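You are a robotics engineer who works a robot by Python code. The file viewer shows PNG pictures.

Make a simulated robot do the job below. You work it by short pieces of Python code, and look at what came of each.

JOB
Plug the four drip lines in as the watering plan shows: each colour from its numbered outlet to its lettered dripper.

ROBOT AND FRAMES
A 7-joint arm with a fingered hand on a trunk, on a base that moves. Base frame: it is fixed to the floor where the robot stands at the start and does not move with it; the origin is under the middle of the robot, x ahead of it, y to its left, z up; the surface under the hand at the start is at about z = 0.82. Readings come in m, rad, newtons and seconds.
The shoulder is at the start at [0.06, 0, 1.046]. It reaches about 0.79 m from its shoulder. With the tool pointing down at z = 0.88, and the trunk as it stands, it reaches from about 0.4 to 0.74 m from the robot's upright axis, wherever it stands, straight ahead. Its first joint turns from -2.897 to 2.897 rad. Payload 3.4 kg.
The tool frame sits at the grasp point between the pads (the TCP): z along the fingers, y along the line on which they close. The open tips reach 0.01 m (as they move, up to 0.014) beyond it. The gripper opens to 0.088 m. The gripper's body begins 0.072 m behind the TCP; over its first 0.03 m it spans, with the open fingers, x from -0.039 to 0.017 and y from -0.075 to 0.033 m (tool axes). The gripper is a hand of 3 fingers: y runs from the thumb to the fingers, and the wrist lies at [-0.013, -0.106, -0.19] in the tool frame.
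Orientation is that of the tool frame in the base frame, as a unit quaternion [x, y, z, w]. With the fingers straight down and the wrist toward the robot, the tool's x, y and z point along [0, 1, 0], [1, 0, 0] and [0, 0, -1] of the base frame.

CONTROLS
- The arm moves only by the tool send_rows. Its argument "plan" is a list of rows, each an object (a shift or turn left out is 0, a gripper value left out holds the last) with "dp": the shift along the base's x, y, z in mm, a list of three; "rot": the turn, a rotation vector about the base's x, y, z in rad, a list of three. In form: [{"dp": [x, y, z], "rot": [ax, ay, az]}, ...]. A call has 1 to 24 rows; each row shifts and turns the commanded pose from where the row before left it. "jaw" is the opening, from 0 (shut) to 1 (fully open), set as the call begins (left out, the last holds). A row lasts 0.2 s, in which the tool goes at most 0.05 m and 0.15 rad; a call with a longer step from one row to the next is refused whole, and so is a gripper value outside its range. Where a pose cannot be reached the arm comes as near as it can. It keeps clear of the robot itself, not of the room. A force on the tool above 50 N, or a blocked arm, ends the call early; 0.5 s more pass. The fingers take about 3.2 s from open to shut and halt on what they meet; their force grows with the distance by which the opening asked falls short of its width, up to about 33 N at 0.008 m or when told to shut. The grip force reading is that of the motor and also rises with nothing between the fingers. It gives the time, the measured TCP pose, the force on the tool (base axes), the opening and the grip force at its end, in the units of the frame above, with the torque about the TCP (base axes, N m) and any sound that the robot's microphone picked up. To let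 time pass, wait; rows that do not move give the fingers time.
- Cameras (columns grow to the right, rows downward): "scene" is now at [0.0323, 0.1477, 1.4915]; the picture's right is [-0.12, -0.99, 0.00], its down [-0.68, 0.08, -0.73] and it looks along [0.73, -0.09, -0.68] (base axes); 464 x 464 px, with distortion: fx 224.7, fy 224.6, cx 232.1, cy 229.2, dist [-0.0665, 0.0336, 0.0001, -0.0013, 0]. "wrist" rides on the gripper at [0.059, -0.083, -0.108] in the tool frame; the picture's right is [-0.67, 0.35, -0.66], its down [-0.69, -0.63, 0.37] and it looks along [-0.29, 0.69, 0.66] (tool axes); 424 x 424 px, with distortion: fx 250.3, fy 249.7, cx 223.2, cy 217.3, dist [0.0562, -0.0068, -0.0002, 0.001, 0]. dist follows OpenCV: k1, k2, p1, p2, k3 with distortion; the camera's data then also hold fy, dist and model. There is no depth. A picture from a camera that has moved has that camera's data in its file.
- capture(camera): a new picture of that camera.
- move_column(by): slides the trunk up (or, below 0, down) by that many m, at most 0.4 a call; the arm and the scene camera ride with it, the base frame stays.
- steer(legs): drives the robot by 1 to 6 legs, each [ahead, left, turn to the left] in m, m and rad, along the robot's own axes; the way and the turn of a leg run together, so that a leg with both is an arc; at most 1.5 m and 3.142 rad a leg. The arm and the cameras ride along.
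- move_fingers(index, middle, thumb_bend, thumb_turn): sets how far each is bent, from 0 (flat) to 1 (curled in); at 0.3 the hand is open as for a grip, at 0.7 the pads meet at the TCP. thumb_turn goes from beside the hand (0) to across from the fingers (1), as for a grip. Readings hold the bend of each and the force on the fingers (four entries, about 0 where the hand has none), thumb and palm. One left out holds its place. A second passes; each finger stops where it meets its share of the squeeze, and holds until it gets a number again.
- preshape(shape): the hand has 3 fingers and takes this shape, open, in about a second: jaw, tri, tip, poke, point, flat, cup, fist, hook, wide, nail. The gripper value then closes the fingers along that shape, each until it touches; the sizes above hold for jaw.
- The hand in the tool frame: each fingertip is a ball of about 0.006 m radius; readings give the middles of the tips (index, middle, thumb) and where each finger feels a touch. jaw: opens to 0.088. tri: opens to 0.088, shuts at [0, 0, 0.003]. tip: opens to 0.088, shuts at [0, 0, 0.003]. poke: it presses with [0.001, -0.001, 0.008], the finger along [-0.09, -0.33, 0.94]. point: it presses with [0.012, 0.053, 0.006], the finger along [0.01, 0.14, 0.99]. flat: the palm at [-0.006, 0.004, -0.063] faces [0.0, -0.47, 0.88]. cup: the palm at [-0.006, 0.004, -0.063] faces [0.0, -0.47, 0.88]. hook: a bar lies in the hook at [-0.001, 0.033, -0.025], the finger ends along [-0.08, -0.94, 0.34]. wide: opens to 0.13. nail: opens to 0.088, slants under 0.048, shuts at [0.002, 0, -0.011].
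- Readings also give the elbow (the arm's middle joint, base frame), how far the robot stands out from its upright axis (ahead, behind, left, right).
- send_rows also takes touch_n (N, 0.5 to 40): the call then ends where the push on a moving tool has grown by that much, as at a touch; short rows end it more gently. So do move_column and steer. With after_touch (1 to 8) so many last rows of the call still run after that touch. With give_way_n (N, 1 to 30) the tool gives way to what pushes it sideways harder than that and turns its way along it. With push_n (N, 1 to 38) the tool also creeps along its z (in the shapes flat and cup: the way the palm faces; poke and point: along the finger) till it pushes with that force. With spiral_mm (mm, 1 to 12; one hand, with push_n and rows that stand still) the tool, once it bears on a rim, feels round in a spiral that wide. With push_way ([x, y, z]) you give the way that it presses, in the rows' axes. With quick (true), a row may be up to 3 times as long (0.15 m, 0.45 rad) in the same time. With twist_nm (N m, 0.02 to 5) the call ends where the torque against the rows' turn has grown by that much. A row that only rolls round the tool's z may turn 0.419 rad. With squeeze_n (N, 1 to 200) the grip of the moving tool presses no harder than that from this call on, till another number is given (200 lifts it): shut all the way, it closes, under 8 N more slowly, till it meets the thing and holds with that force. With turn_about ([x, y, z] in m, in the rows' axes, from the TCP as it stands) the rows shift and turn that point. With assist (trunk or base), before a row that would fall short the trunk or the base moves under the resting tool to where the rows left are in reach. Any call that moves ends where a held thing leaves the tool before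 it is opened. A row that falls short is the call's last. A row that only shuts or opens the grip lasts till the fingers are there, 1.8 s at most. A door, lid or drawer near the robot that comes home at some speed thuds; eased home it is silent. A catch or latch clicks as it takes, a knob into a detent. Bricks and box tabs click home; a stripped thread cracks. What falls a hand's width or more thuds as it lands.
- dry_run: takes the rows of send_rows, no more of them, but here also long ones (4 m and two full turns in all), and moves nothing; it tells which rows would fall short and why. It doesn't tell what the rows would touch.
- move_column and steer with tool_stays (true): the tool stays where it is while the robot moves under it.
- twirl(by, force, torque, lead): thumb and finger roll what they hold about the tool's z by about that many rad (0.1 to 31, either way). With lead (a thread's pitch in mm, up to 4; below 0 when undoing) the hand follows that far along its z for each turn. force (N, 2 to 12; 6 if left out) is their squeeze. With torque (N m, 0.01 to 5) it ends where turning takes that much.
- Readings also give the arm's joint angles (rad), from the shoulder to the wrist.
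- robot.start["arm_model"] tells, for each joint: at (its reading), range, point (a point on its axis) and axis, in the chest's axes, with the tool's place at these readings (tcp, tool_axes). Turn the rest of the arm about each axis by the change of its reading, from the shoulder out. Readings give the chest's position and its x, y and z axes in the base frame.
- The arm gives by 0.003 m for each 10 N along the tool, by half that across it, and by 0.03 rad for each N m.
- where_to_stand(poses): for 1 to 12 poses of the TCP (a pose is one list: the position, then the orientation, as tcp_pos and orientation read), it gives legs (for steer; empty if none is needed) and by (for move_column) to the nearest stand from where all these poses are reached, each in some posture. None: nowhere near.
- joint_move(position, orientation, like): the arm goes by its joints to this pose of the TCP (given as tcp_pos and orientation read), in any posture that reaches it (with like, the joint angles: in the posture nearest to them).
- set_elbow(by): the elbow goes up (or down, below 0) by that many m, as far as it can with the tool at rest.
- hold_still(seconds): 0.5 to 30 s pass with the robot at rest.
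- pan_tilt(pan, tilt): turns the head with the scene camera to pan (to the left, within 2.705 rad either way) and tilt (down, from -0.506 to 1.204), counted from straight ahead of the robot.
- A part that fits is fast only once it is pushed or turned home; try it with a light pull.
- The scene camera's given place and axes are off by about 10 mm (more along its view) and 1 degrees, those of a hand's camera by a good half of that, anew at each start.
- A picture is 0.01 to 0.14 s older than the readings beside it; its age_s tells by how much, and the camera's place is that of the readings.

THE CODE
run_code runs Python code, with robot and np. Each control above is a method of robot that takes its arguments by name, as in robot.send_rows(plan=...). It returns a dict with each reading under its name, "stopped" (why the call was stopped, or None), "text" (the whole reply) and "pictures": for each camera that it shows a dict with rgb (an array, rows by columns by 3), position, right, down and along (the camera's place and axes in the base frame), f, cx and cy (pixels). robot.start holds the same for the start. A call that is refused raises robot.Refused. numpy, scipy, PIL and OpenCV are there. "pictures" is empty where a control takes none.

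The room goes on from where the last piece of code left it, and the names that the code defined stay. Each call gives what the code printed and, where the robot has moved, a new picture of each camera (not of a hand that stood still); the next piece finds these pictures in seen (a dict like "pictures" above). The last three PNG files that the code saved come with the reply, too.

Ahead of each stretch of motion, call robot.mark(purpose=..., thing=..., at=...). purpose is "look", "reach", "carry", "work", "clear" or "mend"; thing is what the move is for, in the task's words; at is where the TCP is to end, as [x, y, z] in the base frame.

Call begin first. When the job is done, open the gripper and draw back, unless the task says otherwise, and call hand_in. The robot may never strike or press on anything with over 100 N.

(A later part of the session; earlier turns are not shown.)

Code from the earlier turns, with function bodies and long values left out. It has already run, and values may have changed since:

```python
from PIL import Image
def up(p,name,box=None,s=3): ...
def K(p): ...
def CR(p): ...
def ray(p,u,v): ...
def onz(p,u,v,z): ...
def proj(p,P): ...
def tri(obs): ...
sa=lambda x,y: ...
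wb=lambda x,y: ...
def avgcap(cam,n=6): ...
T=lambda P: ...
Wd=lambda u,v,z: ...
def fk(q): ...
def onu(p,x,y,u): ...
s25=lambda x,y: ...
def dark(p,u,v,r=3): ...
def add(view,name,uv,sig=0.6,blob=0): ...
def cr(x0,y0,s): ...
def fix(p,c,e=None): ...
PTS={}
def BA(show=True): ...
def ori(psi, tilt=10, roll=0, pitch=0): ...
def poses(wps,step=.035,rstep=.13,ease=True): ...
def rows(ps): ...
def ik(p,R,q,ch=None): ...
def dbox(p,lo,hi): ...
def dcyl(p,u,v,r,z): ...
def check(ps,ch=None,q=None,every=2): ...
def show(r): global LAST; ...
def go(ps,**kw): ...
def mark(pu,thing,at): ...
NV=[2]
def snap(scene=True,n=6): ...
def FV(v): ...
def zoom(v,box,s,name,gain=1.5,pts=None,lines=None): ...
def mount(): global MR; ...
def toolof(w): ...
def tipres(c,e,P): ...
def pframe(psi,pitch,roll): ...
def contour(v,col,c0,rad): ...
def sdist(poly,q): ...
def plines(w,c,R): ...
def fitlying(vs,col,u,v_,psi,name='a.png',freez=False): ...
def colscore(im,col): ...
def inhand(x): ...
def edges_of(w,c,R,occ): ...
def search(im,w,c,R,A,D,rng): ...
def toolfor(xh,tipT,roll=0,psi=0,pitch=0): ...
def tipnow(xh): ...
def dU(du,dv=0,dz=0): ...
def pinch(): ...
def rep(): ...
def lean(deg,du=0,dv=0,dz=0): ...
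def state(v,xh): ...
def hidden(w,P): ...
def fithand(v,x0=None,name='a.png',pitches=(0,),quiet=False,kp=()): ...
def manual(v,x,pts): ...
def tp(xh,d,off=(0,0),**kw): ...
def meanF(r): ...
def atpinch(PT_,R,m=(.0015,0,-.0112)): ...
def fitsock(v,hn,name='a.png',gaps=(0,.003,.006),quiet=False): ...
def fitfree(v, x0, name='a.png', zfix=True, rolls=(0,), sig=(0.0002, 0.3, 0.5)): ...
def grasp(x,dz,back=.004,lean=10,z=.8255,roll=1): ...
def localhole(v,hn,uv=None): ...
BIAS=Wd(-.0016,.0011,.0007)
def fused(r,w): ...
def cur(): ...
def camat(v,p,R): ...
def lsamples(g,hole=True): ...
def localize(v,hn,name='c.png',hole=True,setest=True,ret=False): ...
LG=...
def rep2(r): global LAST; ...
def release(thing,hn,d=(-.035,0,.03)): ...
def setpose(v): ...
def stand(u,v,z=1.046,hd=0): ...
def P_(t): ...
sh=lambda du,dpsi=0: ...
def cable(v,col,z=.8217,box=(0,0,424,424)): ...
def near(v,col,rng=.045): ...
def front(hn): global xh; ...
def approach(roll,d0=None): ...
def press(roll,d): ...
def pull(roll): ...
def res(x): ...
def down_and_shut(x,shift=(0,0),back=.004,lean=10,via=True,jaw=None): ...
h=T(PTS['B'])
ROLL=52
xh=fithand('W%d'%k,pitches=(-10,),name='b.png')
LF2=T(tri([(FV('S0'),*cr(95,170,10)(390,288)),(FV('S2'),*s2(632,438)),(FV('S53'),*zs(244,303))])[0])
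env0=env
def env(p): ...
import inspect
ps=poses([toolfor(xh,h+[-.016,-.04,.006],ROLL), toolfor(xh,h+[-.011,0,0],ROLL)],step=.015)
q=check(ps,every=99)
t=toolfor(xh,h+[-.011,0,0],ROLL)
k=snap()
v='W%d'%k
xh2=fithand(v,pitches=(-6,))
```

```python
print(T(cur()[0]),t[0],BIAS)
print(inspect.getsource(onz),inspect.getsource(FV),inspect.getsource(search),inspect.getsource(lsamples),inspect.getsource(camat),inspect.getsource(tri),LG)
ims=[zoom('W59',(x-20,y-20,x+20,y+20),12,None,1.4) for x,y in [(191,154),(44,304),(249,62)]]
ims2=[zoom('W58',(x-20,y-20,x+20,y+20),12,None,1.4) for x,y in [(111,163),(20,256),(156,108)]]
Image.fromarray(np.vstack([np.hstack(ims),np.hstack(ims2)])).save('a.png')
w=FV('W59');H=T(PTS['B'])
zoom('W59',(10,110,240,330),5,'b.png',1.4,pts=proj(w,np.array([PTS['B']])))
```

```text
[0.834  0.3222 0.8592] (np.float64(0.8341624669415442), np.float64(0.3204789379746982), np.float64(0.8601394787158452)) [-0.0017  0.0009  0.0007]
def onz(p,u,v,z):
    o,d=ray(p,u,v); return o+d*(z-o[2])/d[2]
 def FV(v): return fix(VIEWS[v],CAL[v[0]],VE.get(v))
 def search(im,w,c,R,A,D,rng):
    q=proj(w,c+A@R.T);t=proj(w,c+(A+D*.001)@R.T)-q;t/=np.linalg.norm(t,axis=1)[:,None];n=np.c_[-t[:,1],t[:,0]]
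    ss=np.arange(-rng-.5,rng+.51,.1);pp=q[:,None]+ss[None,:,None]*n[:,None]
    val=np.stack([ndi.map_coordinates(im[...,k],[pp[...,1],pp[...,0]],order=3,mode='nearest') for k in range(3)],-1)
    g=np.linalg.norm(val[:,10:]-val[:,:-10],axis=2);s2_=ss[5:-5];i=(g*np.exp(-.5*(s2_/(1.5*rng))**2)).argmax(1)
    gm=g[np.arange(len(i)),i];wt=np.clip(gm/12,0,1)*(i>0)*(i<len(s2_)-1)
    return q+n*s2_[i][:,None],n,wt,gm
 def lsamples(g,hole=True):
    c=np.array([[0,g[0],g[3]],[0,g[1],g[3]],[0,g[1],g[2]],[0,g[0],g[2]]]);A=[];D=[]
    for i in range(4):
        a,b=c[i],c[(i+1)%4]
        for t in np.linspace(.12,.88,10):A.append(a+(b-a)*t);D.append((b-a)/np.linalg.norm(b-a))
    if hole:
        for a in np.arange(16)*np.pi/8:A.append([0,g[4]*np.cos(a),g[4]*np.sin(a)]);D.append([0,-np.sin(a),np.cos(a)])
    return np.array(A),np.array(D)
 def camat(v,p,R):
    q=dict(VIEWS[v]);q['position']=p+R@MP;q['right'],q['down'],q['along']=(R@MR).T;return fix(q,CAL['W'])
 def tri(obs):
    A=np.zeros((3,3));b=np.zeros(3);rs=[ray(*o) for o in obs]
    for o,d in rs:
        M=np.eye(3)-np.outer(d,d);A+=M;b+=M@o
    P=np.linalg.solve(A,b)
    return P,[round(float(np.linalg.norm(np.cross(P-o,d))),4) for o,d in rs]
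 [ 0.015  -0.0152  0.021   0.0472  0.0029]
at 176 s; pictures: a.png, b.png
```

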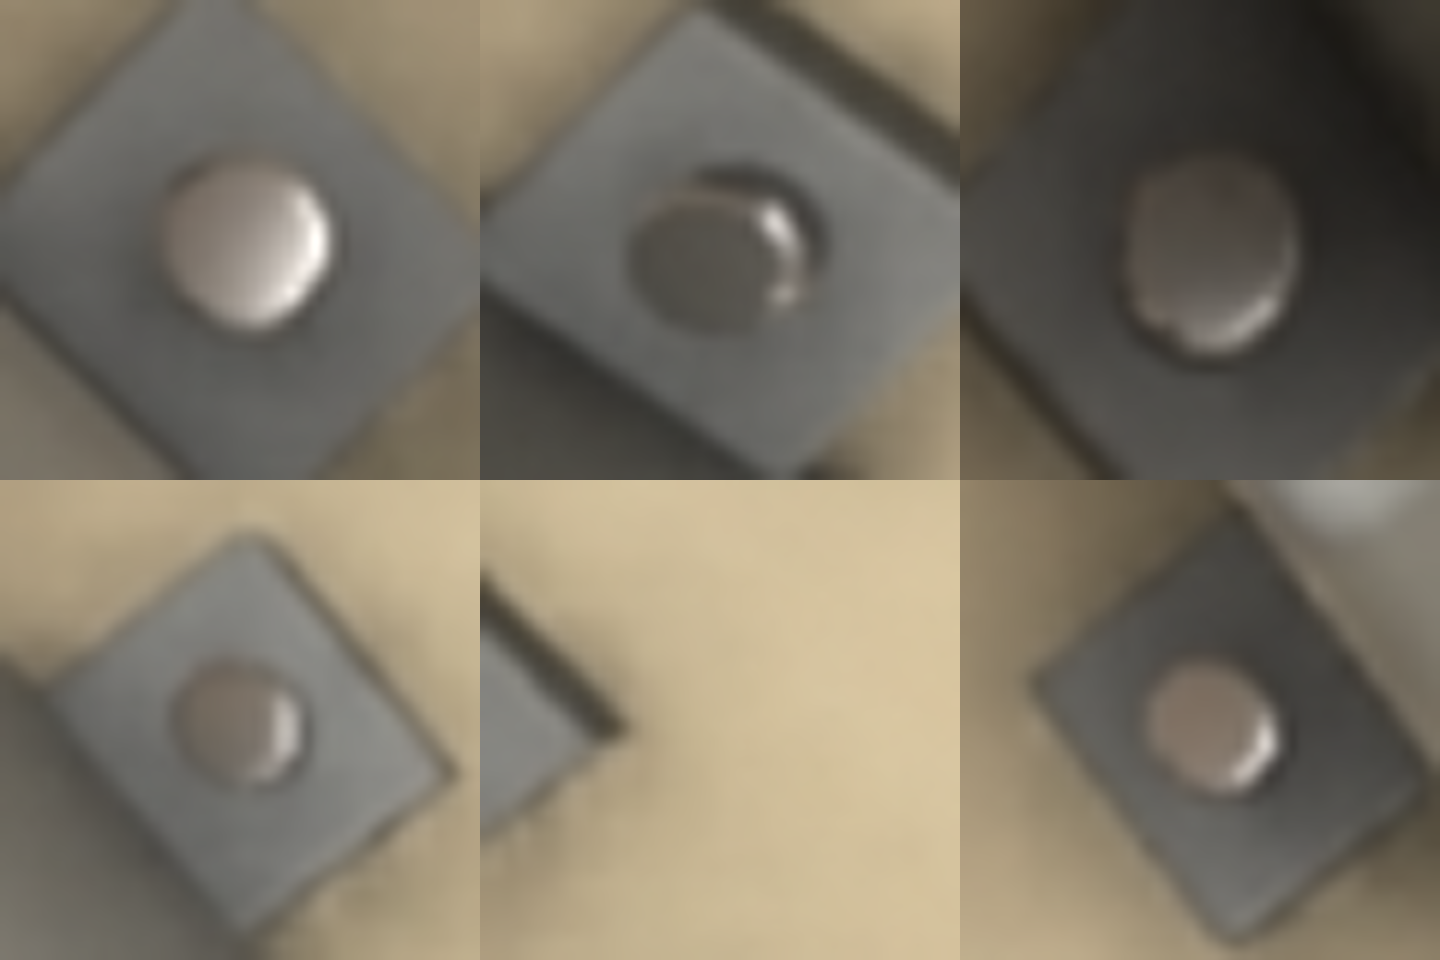

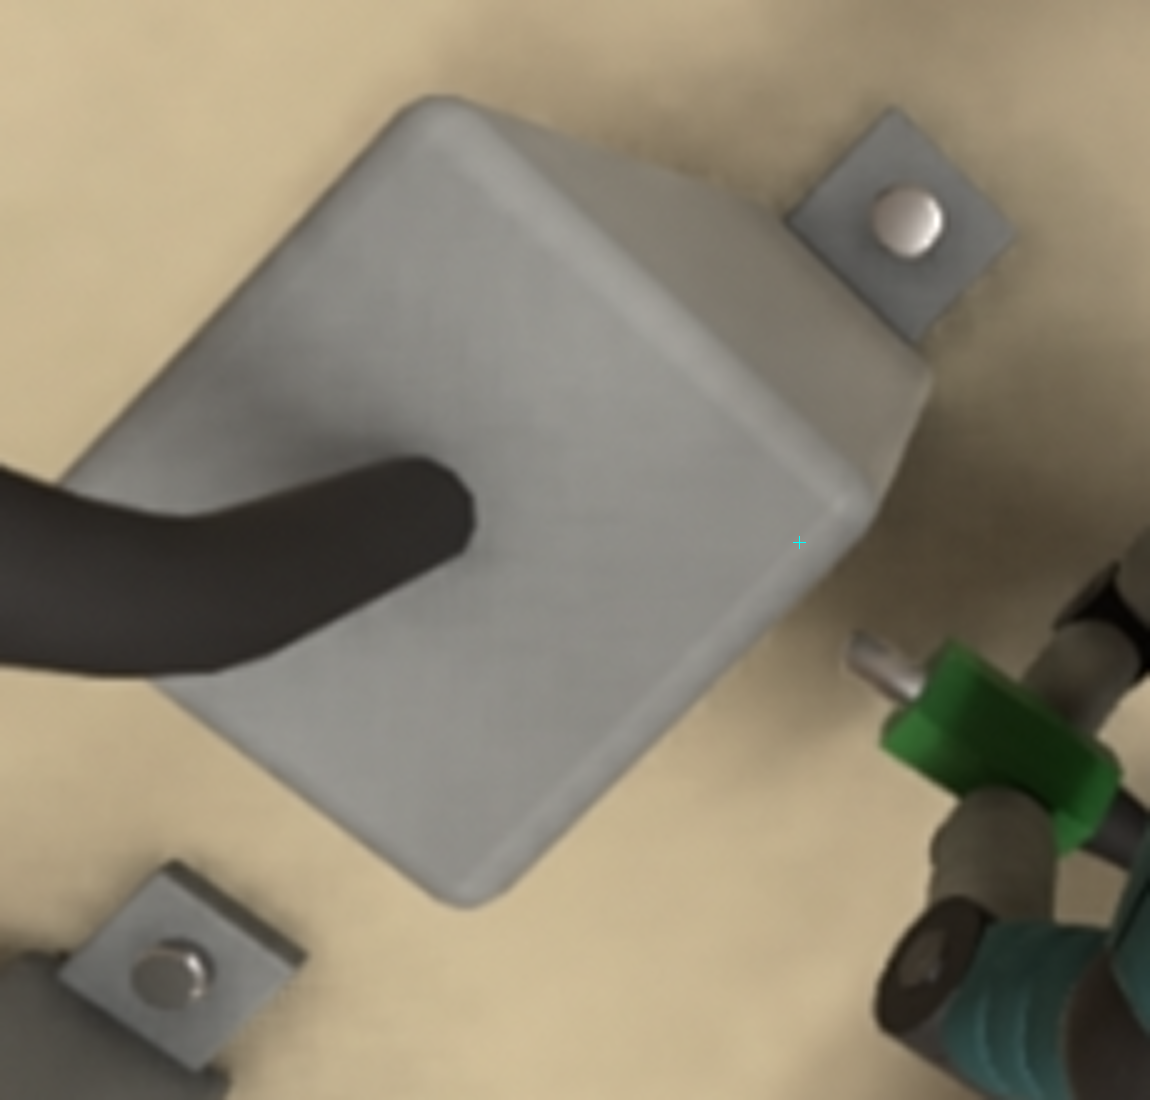

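```python
p58,R58=localize('W58','B',None,setest=False);w58=camat('W58',p58,R58)
p59,R59=cur();w59=camat('W59',p59,R59)
for nm,a,b in [('B',(110.3,162.7),(190.9,153.6)),('M',(156.4,108.0),(249.5,62.3))]:
    P,e=tri([(w58,*a),(w59,*b)]);print(nm,T(P),e)
    for z in (.824,.826,.828):print('   ',z,T(onz(w58,*a,z))-h,T(onz(w59,*b,z))-h)
for z in (.824,.826,.828):print('A',T(onz(w59,43.1,305.3,z))-h)
# top face outline
for nm,q in [('front',(10+650/5-.5,110+742/5-.5)),('front',(10+800/5-.5,110+598/5-.5)),('front',(10+540/5-.5,110+853/5-.5)),('left',(10+300/5-.5,110+792/5-.5)),('back',(10+250/5-.5,110+275/5-.5)),('rightbevel',(10+680/5-.5,110+335/5-.5))]:
    print(nm,T(onz(w59,*q,.9195))-h)
for nm,q in [('rbase',(10+850/5-.5,110+278/5-.5))]:
    print(nm,T(onz(w59,*q,.8235))-h)
```

```text
W58 B corr mm [ 0.6 -0.4  0. ] rot [-0.     -0.0003  0.    ] rms px 0.32 sd [0.17 0.35 0.49]
B [0.8902 0.2804 0.826 ] [0.0002, 0.0002]
    0.824 [ 0.0188 -0.0314 -0.0443] [ 0.018  -0.0318 -0.0443]
    0.826 [ 0.0182 -0.0321 -0.0423] [ 0.0178 -0.0318 -0.0423]
    0.828 [ 0.0176 -0.0327 -0.0403] [ 0.0177 -0.0318 -0.0403]
M [0.9021 0.2146 0.8262] [0.0002, 0.0002]
    0.824 [ 0.0308 -0.0977 -0.0443] [ 0.03   -0.0984 -0.0443]
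    0.826 [ 0.0301 -0.0978 -0.0423] [ 0.0297 -0.0977 -0.0423]
    0.828 [ 0.0294 -0.0979 -0.0403] [ 0.0295 -0.097  -0.0403]
A [ 0.0183  0.1209 -0.0443]
A [ 0.0182  0.1192 -0.0423]
A [ 0.018   0.1174 -0.0403]
front [0.0001 0.0039 0.0512]
front [-0.0003 -0.0103  0.0512]
front [0.0001 0.0147 0.0512]
left [0.0139 0.0216 0.0512]
back [ 0.0365 -0.0027  0.0512]
rightbevel [ 0.0166 -0.0178  0.0512]
rbase [ 0.0182 -0.0207 -0.0448]
at 180 s; pictures: none, as the robot has not moved
```

```python
xh=xh2.copy();xh[5]-=60
t=toolfor(xh,h+[-.006,0,0],ROLL);ps=poses([t],step=.004,rstep=.06);check(ps,every=1)
mark('work','green line plug into dripper B',toolfor(xh,h+[.009,0,0],ROLL)[0])
r=go(ps)
k=snap(False);v='W%d'%k;setpose(v);xh2=fithand(v,x0=xh);state(v,xh2);print(T(cur()[0]),np.array(t[0]))
w=FV(v);zoom(v,(10,40,280,330),4,'b.png',1.4,pts=proj(w,np.array([PTS['B'],Wd(*(h+[.018,-.032,-.0423])),Wd(*(h+[.018,.118,-.0423])),Wd(*(h+[.03,-.0978,-.0423]))])))
```

```text
0 [0.835 0.322 0.859] [-0.46  0.96 -0.13  1.09  0.39  0.93  1.81] err 0.000 clr 0.011 ('cam', 'B')
1 [0.837 0.321 0.86 ] [-0.47  0.95 -0.14  1.1   0.39  0.92  1.85] err 0.000 clr 0.012 ('cam', 'B')
2 [0.839 0.321 0.86 ] [-0.48  0.95 -0.15  1.1   0.4   0.91  1.89] err 0.000 clr 0.013 ('cam', 'B')
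3 [0.84  0.321 0.861] [-0.48  0.95 -0.16  1.11  0.4   0.91  1.91] err 0.000 clr 0.013 ('cam', 'B')
t 185.2 stop None | T [0.8396 0.3213 0.8611] x [ 0.9825 -0.1659  0.0843] z [ 0.1827  0.7739 -0.6064] F [-0.4 -0.  -0.6] w 0.0078 g 6.3 [6.2, 0.0, 0.0, 0.1, 6.0, 0.0]
  q [-0.482, 0.951, -0.159, 1.101, 0.4, 0.911, 1.915] chest [0.2533 0.0416 1.0456] elbow [0.5185 0.1446 1.1715] tips [[0.0027, 0.0091, -0.0105], [-0.0064, -0.002, -0.0495], [0.0027, -0.0123, -0.0111]]
  > touch: [[0.0033, 0.006, -0.0098], -, [0.0035, -0.0083, -0.01]]
  > joints allow a turn about the tool's z of: [0.524, -3.665]
view 60
W60 inhand [  0.0076  -0.0011  -0.011    0.1297 -11.0263 -18.181 ] sd [0.0002 0.0003 0.0004 0.9964 1.189  0.998 ] score 935 mid [ 0.0027 -0.0014 -0.0108] yaw0 0.0
  tip-hole [-0.005  -0.0011  0.0001] centre-hole [-0.026  -0.0008  0.0007] yaw,pitch [-0.8 -1.8]
[0.8407 0.3207 0.8609] [0.8404 0.3206 0.8605]
at 187 s; pictures: scene, wrist, a.png, b.png
```

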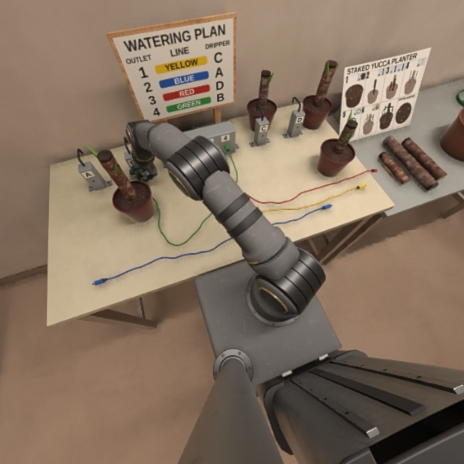

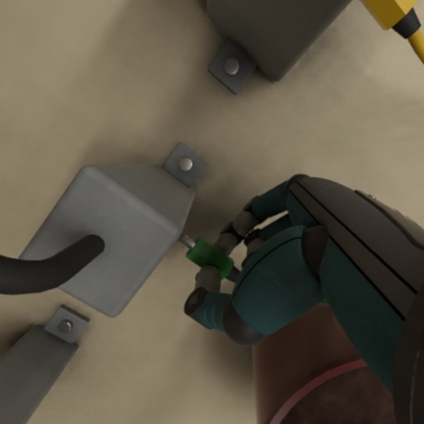

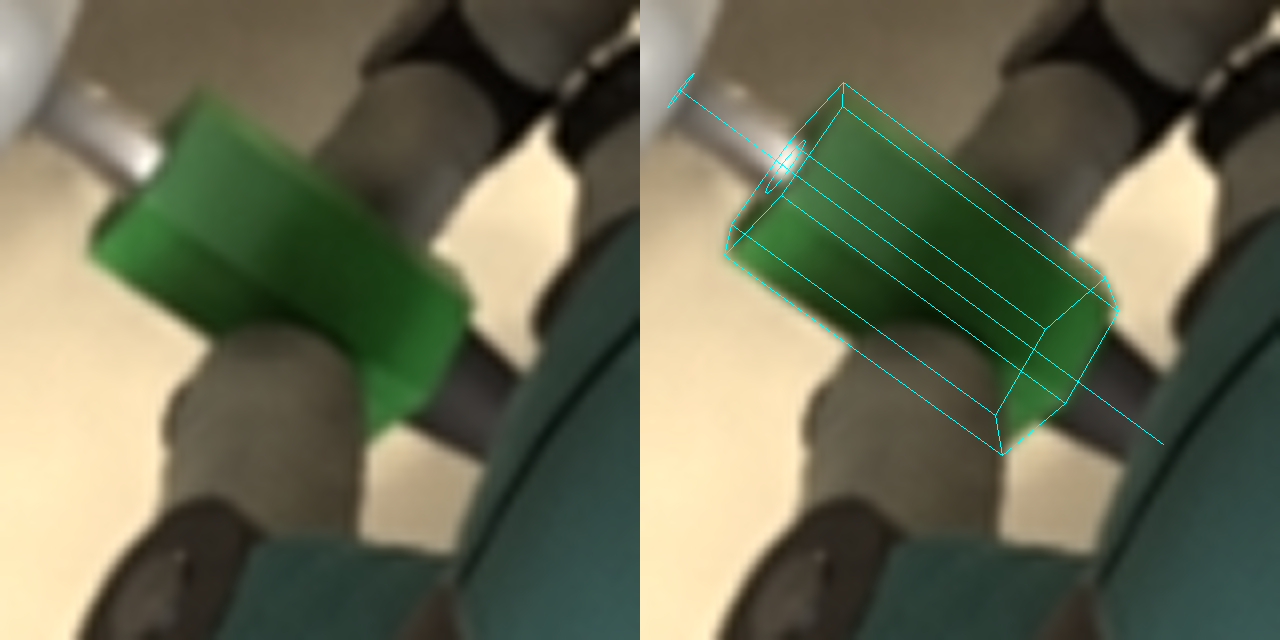

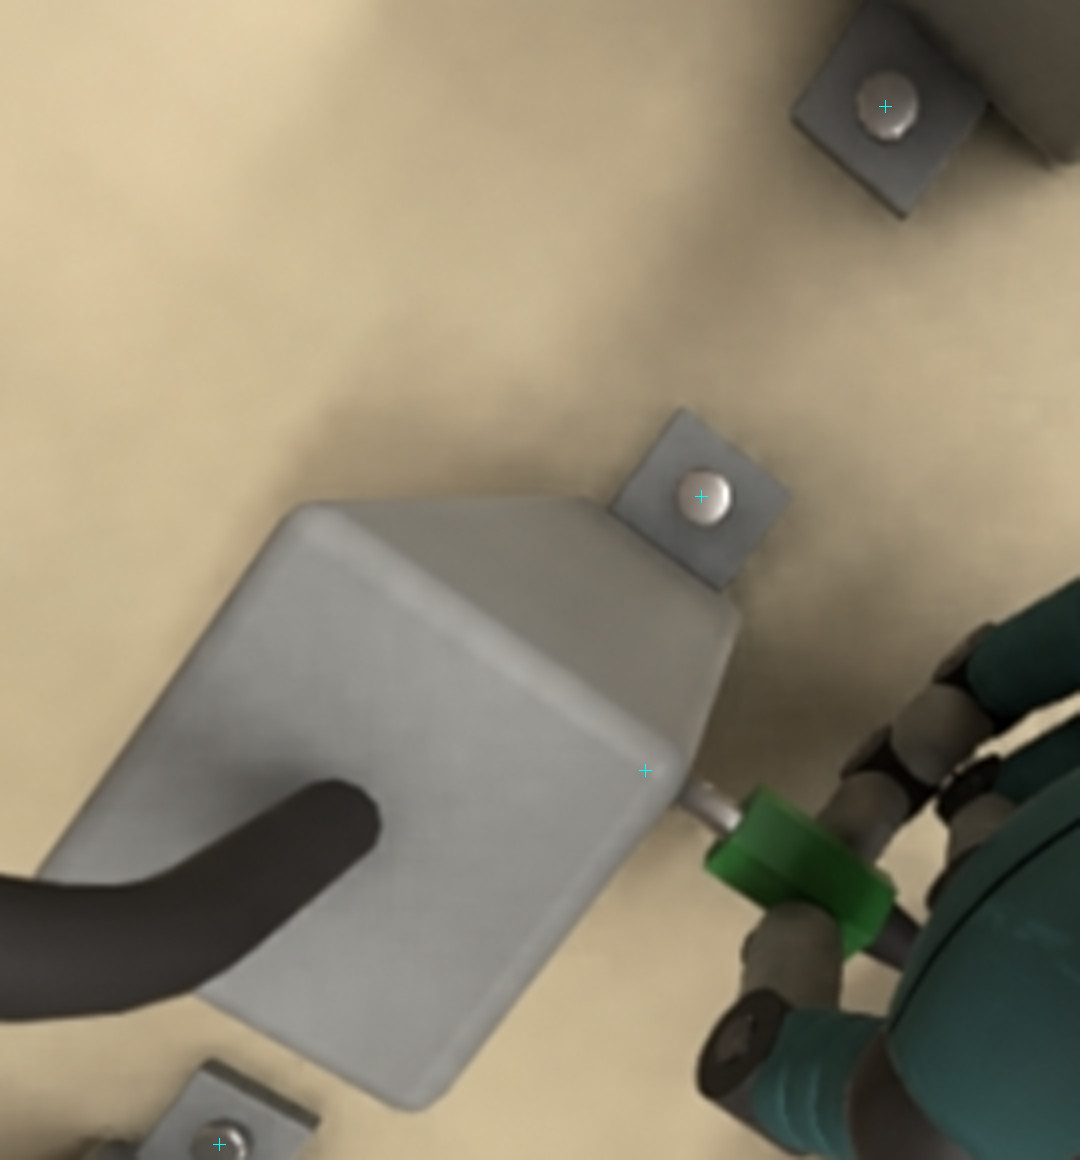

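```python
xh=xh2.copy()
d,F,M=rep2(robot.send_rows(plan=[dU(1.5,.5,0),dU(1.5,.3,0)]))
ok=press(ROLL,d);print(ok)
k=snap(False);v='W%d'%k;setpose(v);zoom(v,(130,170,290,330),6,'b.png',1.6)
```

```text
t 191.3 tip [-2.  -0.8  0.3] pinch [-27.8   0.9   0.9] F [-0.6 -0.3 -0.4] M [-0.047 -0.013  0.006] ff [6.2, 0.1, 0.0, 0.0, 6.0, 0.0] tips [0.0027, 0.0091, -0.0105] [0.0027, -0.0123, -0.0111] ['touch: [[0.0024, 0.0063, -0.011], -, [0.0019, -0.0072, -0.0108]]']
t 193.5 tip [ 1.9 -0.4  0.6] pinch [-23.9   0.7   1.2] F [-2.   0.1  0.2] M [ 0.007 -0.023  0.006] ff [8.6, 0.0, 0.0, 0.1, 9.0, 0.0] tips [0.0027, 0.0091, -0.0105] [0.0029, -0.0117, -0.0121] ['touch: [[0.0027, 0.0055, -0.0104], -, [0.0035, -0.0074, -0.0113]]']
t 194.9 tip [ 5.9  1.8 -1. ] pinch [-20.6   2.8  -0.5] F [-6.9 -0.2  0.1] M [ 0.019 -0.023  0.033] ff [12.5, 0.0, 0.0, 0.1, 12.2, 0.0] tips [0.0027, 0.0091, -0.0105] [0.0016, -0.0112, -0.0122] ['touch: [[0.0033, 0.0054, -0.0112], -, [0.0018, -0.0068, -0.0113]]']
t 195.9 tip [7.9 1.2 0. ] pinch [-19.    2.1   0.5] F [-11.7  -1.   -1.2] M [-0.013 -0.041  0.016] ff [12.9, 0.0, 0.0, 0.0, 12.0, 0.0] tips [0.0027, 0.0091, -0.0105] [0.0009, -0.011, -0.0126] ['touch: [[0.0015, 0.0054, -0.0106], -, [-0.0001, -0.0065, -0.0109]]']
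t 197.2 tip [11.1  1.1  0.1] pinch [-16.    2.    0.3] F [-14.9  -1.   -0.1] M [-0.002 -0.004  0.035] ff [13.1, 0.0, 0.0, 0.0, 13.0, 0.0] tips [0.0027, 0.0091, -0.0105] [0.0002, -0.0107, -0.0121] ['touch: [[0.0019, 0.0057, -0.0113], -, [0.0011, -0.0069, -0.0125]]']
t 198.3 tip [14.9  2.1 -0.3] pinch [-11.5   3.3   0.1] F [-12.6  -0.7   0.5] M [-0.011  0.015  0.037] ff [12.6, 0.0, 0.0, 0.0, 13.1, 0.1] tips [0.0027, 0.0091, -0.0105] [0.0016, -0.0113, -0.0118] ['touch: [[0.0019, 0.006, -0.0111], -, [0.0016, -0.007, -0.0117]]', 'heard: snap']
True
view 61
at 198 s; pictures: scene, wrist, b.png
```

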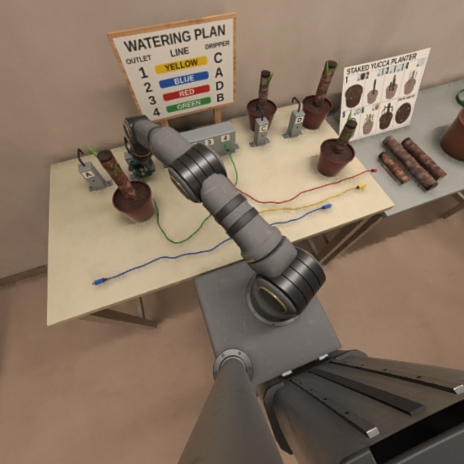

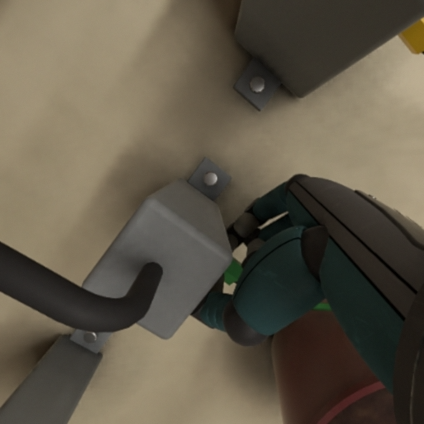

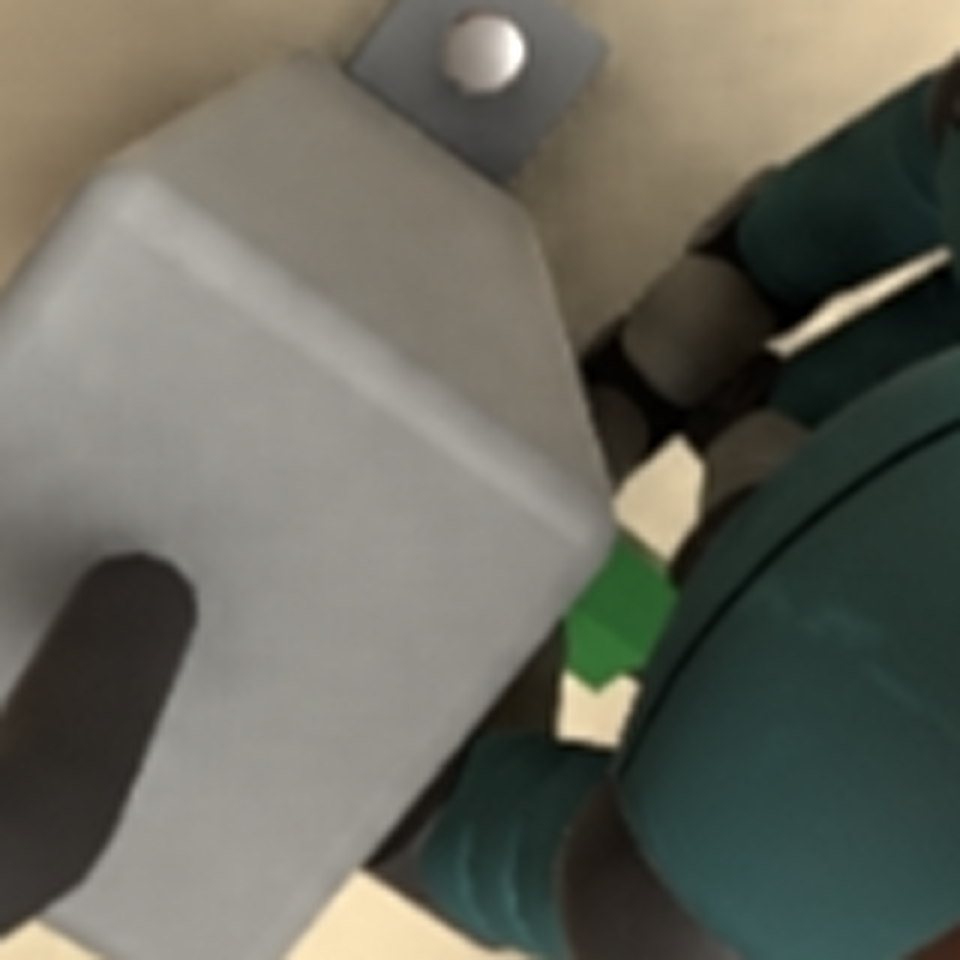

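```python
F=pull(ROLL)
p,R=cur();up_=-T(R[:,2]);d=np.array([-.06,-.075,.07])
check(poses([(tuple(T(p)+up_*.018+[-.004,0,0]),R),(tuple(T(p)+d),R)],step=.02),every=1)
k=snap(False);v='W%d'%k;setpose(v);zoom(v,(130,170,290,330),6,'b.png',1.6)
```

```text
t 199.8 tip [11.1  0.6 -0.6] pinch [-13.9   2.5  -0.1] F [2.8 2.2 1.3] M [ 0.026 -0.039  0.031] ff [11.9, 0.1, 0.1, 0.0, 14.1, 0.1] tips [0.0029, 0.0089, -0.0096] [0.0039, -0.0125, -0.0113] ['touch: [[0.0039, 0.0046, -0.0109], -, [0.0044, -0.0079, -0.0118]]']
0 [0.853 0.315 0.866] [-0.46  0.98 -0.16  1.02  0.39  0.96  1.91] err 0.000 clr 0.012 ('thumb', 'B')
1 [0.845 0.301 0.877] [-0.45  0.9  -0.16  1.13  0.4   0.94  1.88] err 0.000 clr 0.021 ('thumb', 'B')
2 [0.836 0.288 0.889] [-0.43  0.83 -0.16  1.22  0.4   0.93  1.85] err 0.000 clr 0.034 ('thumb', 'B')
3 [0.826 0.275 0.901] [-0.43  0.75 -0.17  1.31  0.4   0.92  1.83] err 0.000 clr 0.045 ('fing', 'man')
4 [0.815 0.263 0.912] [-0.42  0.68 -0.17  1.39  0.39  0.91  1.81] err 0.000 clr 0.050 ('fing', 'man')
5 [0.803 0.252 0.924] [-0.41  0.6  -0.17  1.47  0.39  0.91  1.79] err 0.000 clr 0.059 ('fing', 'man')
6 [0.797 0.247 0.93 ] [-0.41  0.57 -0.18  1.51  0.39  0.91  1.78] err 0.000 clr 0.065 ('fing', 'pot0')
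view 62
at 200 s; pictures: scene, wrist, b.png
```

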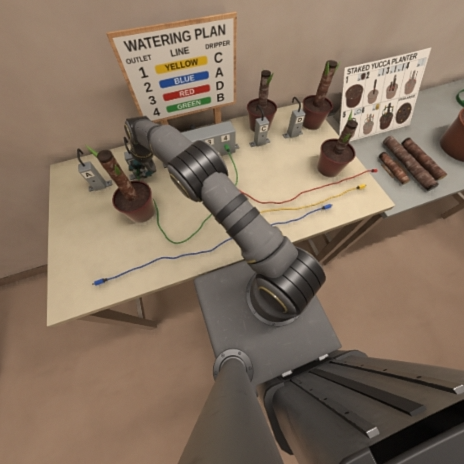

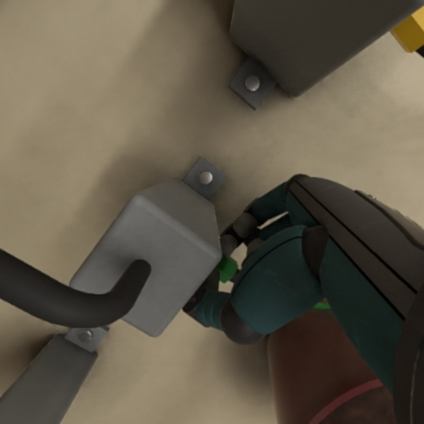

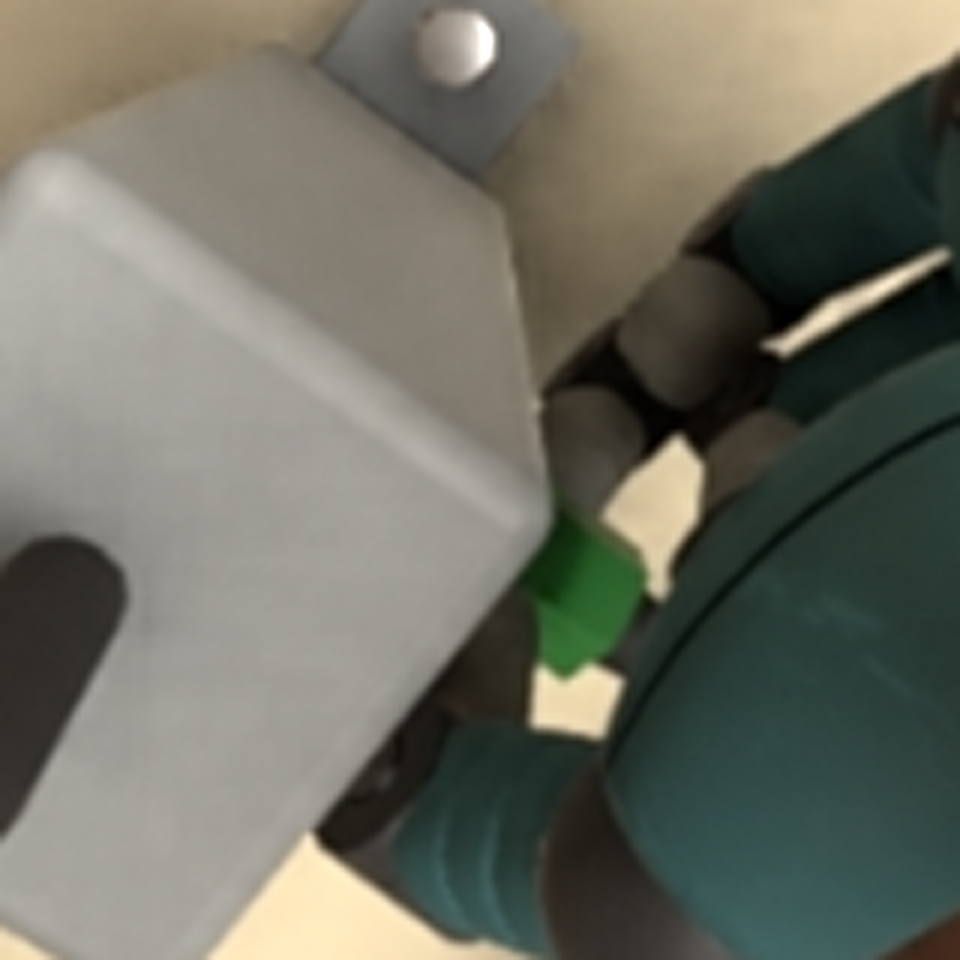

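```python
x=release('green line plug in dripper B','B',d)
k=NV[0];zoom('W%d'%k,(0,0,424,424),2.2,'a.png',1.3);zoom('S%d'%k,(20,60,420,340),3,'b.png',1.2);
```

```text
t 202.1 stop None | T [0.8543 0.3217 0.8612] x [ 0.9825 -0.1649  0.0869] z [ 0.1834  0.7722 -0.6084] F [-0.4  0.1 -0.3] w 0.0243 g 0.1 [0.0, 0.0, 0.1, 0.0, 0.0, 0.0]
  q [-0.466, 1.021, -0.164, 0.972, 0.394, 0.967, 1.929] chest [0.2533 0.042  1.0453] elbow [0.525  0.1446 1.1503] tips [[0.0018, 0.0186, -0.0106], [-0.0074, -0.0028, -0.0408], [0.0026, -0.0189, -0.011]]
  > joints allow a turn about the tool's z of: [0.349, -3.491]
t 203.9 stop None | T [0.7959 0.2506 0.9304] x [ 0.9819 -0.1676  0.0878] z [ 0.1862  0.7733 -0.6061] F [ 1.2 -0.2  0.1] w 0.0243 g 0.0 [0.0, 0.0, 0.0, 0.0, 0.0, 0.1]
  q [-0.419, 0.572, -0.18, 1.503, 0.387, 0.911, 1.792] chest [0.2516 0.0404 1.0458] elbow [0.4711 0.1058 1.2445] tips [[0.0018, 0.0186, -0.0106], [-0.007, -0.0032, -0.0397], [0.0013, -0.0192, -0.0112]]
  > joints allow a turn about the tool's z of: [1.571, -2.269]
view 63
W63 B corr mm [ 0.4 -0.1  0. ] rot [-0.      0.0001 -0.0001] rms px 0.58 sd [0.14 0.42 0.53]
W63 B gap,dv,dz mm [-0.3  0.4  0.1] yaw pitch roll [ -1.8   1.2 -30.4] score 1422
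at 204 s; pictures: scene, wrist, c.png, a.png, b.png
```

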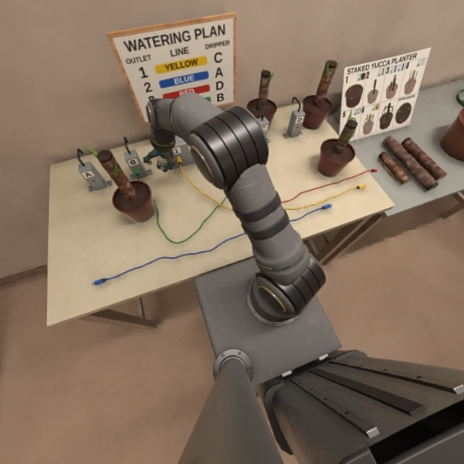

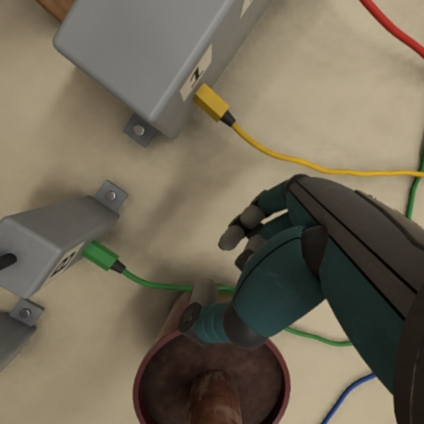

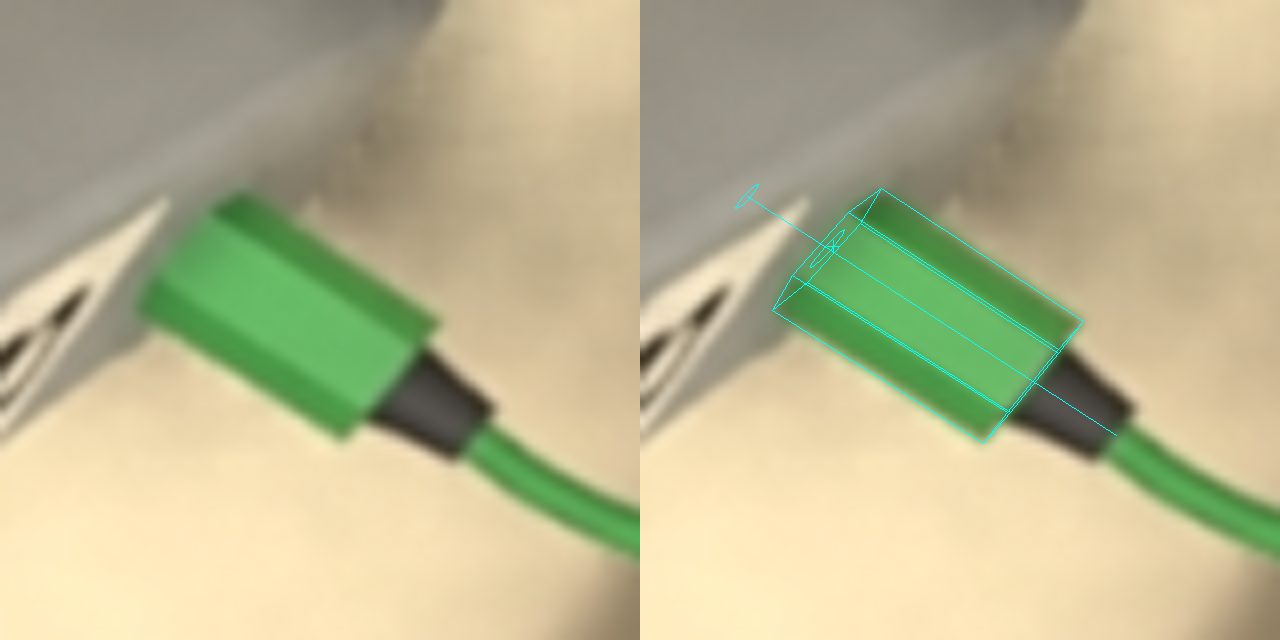

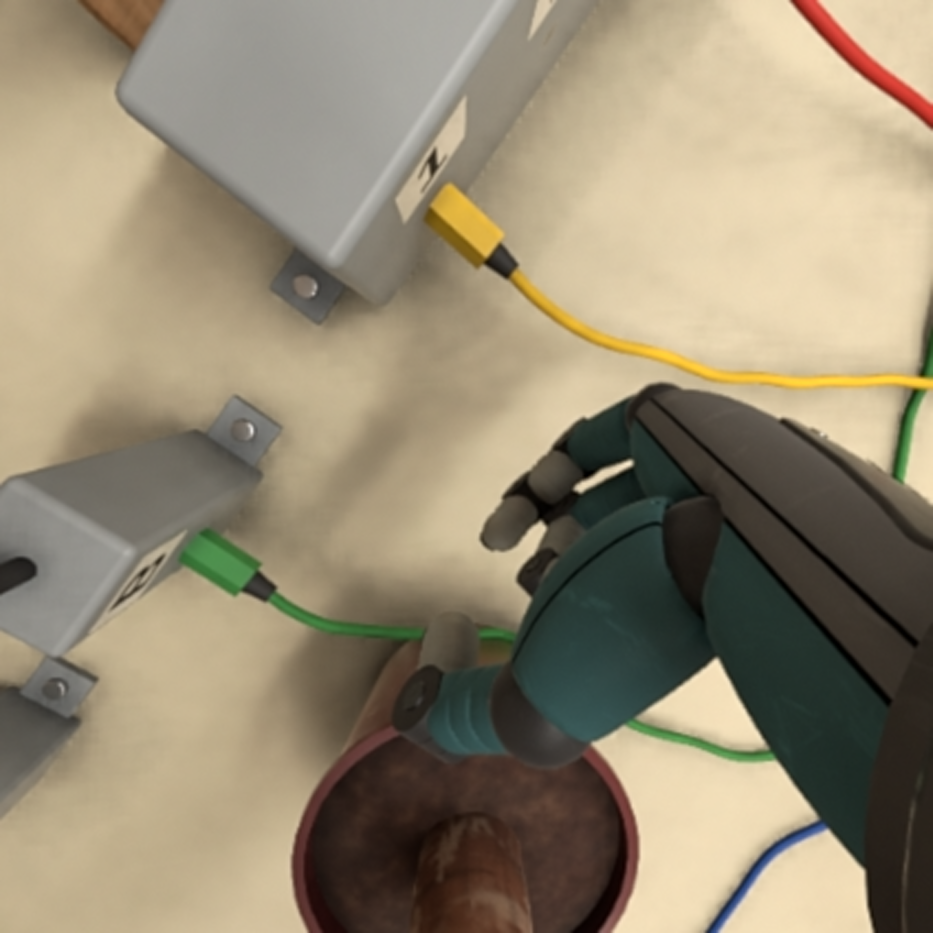

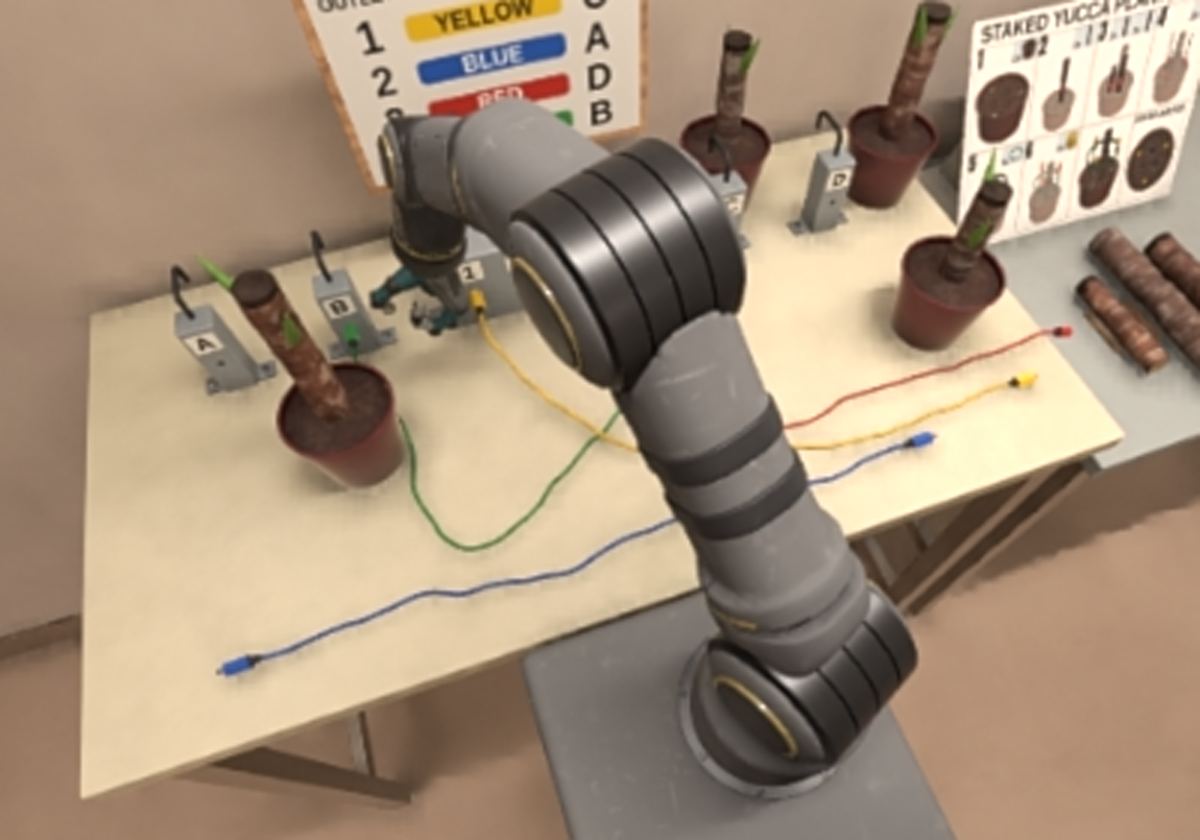

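```python
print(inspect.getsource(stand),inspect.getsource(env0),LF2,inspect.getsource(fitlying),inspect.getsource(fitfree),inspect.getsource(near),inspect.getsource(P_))
xg=np.array([0.006,-0.001,-0.012,0,-9,-8])
for sv in (.24,.27,.30):
    for ro in (15,25,35):
        print('stand',sv,'roll',ro)
        check([P_(toolfor(xg,T(PTS['A'])+[d,0,0],ro)) for d in (-.052,.014)],ch=stand(.253,sv),q=[-.4,.6,-.1,1.4,.3,.9,1.6],every=1)
w=FV('S63');print(T(onz(w,99.5,282,.8255)))
```

```text
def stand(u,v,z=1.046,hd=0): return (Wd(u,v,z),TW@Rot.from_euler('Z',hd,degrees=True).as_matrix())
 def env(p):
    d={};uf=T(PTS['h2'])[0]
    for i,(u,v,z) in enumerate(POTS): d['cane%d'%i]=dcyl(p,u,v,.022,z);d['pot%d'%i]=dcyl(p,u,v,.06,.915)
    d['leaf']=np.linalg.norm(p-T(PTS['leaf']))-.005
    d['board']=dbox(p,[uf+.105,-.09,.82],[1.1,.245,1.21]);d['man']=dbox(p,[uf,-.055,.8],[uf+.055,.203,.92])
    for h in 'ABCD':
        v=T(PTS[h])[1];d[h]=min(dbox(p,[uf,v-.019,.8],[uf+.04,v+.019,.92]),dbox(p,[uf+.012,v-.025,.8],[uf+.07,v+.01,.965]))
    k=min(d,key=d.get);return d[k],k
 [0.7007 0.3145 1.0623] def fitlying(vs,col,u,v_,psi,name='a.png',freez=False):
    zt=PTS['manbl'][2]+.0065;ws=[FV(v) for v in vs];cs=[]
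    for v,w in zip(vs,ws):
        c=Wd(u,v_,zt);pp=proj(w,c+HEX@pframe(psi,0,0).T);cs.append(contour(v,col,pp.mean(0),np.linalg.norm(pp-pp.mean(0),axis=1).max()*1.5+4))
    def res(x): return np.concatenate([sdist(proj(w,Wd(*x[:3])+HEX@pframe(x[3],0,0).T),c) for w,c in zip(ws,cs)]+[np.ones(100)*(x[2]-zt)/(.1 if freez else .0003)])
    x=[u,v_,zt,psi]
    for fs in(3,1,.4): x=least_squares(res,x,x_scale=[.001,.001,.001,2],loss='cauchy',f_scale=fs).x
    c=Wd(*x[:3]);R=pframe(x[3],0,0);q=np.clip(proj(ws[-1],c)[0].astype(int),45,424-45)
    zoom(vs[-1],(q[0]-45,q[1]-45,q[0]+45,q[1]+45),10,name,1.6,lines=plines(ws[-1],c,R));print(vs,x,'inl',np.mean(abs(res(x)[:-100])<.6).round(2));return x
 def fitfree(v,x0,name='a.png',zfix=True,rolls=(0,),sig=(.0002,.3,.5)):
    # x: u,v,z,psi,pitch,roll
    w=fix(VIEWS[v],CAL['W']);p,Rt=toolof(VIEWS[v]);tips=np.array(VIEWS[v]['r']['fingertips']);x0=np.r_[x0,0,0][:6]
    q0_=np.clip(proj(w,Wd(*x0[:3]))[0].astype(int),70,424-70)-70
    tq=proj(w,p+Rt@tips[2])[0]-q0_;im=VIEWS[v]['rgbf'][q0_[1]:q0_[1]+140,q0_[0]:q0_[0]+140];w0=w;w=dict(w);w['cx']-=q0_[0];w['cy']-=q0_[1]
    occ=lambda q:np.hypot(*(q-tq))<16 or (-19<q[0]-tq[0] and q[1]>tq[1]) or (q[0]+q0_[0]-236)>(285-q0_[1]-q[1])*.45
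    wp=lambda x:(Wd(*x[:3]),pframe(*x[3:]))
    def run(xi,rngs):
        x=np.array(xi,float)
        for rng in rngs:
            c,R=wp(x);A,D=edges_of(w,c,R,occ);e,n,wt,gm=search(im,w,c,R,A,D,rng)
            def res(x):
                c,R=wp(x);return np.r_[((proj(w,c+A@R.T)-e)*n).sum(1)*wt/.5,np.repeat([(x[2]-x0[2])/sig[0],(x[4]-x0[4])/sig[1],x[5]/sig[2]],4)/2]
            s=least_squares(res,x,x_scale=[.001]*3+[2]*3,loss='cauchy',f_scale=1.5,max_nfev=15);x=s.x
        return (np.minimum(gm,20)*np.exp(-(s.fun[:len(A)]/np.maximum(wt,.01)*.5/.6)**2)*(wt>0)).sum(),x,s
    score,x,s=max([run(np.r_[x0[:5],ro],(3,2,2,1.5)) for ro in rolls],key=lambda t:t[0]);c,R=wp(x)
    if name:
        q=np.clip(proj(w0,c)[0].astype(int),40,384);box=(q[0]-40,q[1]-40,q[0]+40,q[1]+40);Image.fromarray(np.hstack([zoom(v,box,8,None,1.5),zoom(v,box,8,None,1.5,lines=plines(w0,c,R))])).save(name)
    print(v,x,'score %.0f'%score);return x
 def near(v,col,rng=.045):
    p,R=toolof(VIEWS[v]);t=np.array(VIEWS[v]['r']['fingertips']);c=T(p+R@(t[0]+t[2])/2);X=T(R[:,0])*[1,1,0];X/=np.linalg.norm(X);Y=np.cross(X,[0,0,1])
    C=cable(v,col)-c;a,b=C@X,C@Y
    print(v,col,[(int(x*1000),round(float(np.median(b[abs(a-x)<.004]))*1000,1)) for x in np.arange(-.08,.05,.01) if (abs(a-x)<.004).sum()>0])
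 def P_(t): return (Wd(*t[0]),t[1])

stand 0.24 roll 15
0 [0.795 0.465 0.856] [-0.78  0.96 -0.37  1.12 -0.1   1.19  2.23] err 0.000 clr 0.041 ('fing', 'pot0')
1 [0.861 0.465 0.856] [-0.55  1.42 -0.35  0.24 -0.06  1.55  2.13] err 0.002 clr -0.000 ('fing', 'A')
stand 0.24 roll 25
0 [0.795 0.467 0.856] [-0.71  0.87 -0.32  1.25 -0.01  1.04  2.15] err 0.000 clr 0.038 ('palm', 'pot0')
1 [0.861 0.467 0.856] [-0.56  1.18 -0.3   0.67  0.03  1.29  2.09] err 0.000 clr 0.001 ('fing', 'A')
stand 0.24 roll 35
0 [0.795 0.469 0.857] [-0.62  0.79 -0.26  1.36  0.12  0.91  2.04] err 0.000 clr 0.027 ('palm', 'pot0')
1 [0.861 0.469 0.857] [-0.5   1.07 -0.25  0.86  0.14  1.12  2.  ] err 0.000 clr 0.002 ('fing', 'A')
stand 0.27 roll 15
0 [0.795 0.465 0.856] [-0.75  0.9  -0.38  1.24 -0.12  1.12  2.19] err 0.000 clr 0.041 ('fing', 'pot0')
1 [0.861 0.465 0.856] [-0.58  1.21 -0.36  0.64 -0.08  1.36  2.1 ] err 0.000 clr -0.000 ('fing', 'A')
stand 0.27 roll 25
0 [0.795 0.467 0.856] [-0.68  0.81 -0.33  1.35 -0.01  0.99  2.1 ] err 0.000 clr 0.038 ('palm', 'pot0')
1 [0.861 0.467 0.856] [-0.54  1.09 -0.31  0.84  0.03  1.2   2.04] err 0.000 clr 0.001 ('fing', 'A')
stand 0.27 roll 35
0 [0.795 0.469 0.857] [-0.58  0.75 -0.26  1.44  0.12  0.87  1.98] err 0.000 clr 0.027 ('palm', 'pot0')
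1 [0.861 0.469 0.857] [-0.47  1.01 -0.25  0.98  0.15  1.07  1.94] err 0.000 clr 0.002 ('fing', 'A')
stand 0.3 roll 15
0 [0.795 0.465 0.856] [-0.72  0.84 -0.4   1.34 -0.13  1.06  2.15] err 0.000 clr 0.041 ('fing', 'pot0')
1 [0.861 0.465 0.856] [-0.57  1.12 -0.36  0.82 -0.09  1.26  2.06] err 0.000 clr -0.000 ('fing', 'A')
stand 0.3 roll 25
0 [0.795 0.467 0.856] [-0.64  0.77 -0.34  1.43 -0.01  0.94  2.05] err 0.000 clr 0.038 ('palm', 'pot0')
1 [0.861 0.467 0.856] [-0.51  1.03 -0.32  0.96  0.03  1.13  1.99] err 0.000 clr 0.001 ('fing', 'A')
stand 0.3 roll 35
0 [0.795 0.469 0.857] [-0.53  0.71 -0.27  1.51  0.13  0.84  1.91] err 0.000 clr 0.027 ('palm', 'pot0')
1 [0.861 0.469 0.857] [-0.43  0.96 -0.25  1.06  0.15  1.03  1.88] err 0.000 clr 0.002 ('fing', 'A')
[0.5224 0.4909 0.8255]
at 204 s; pictures: none, as the robot has not moved
```

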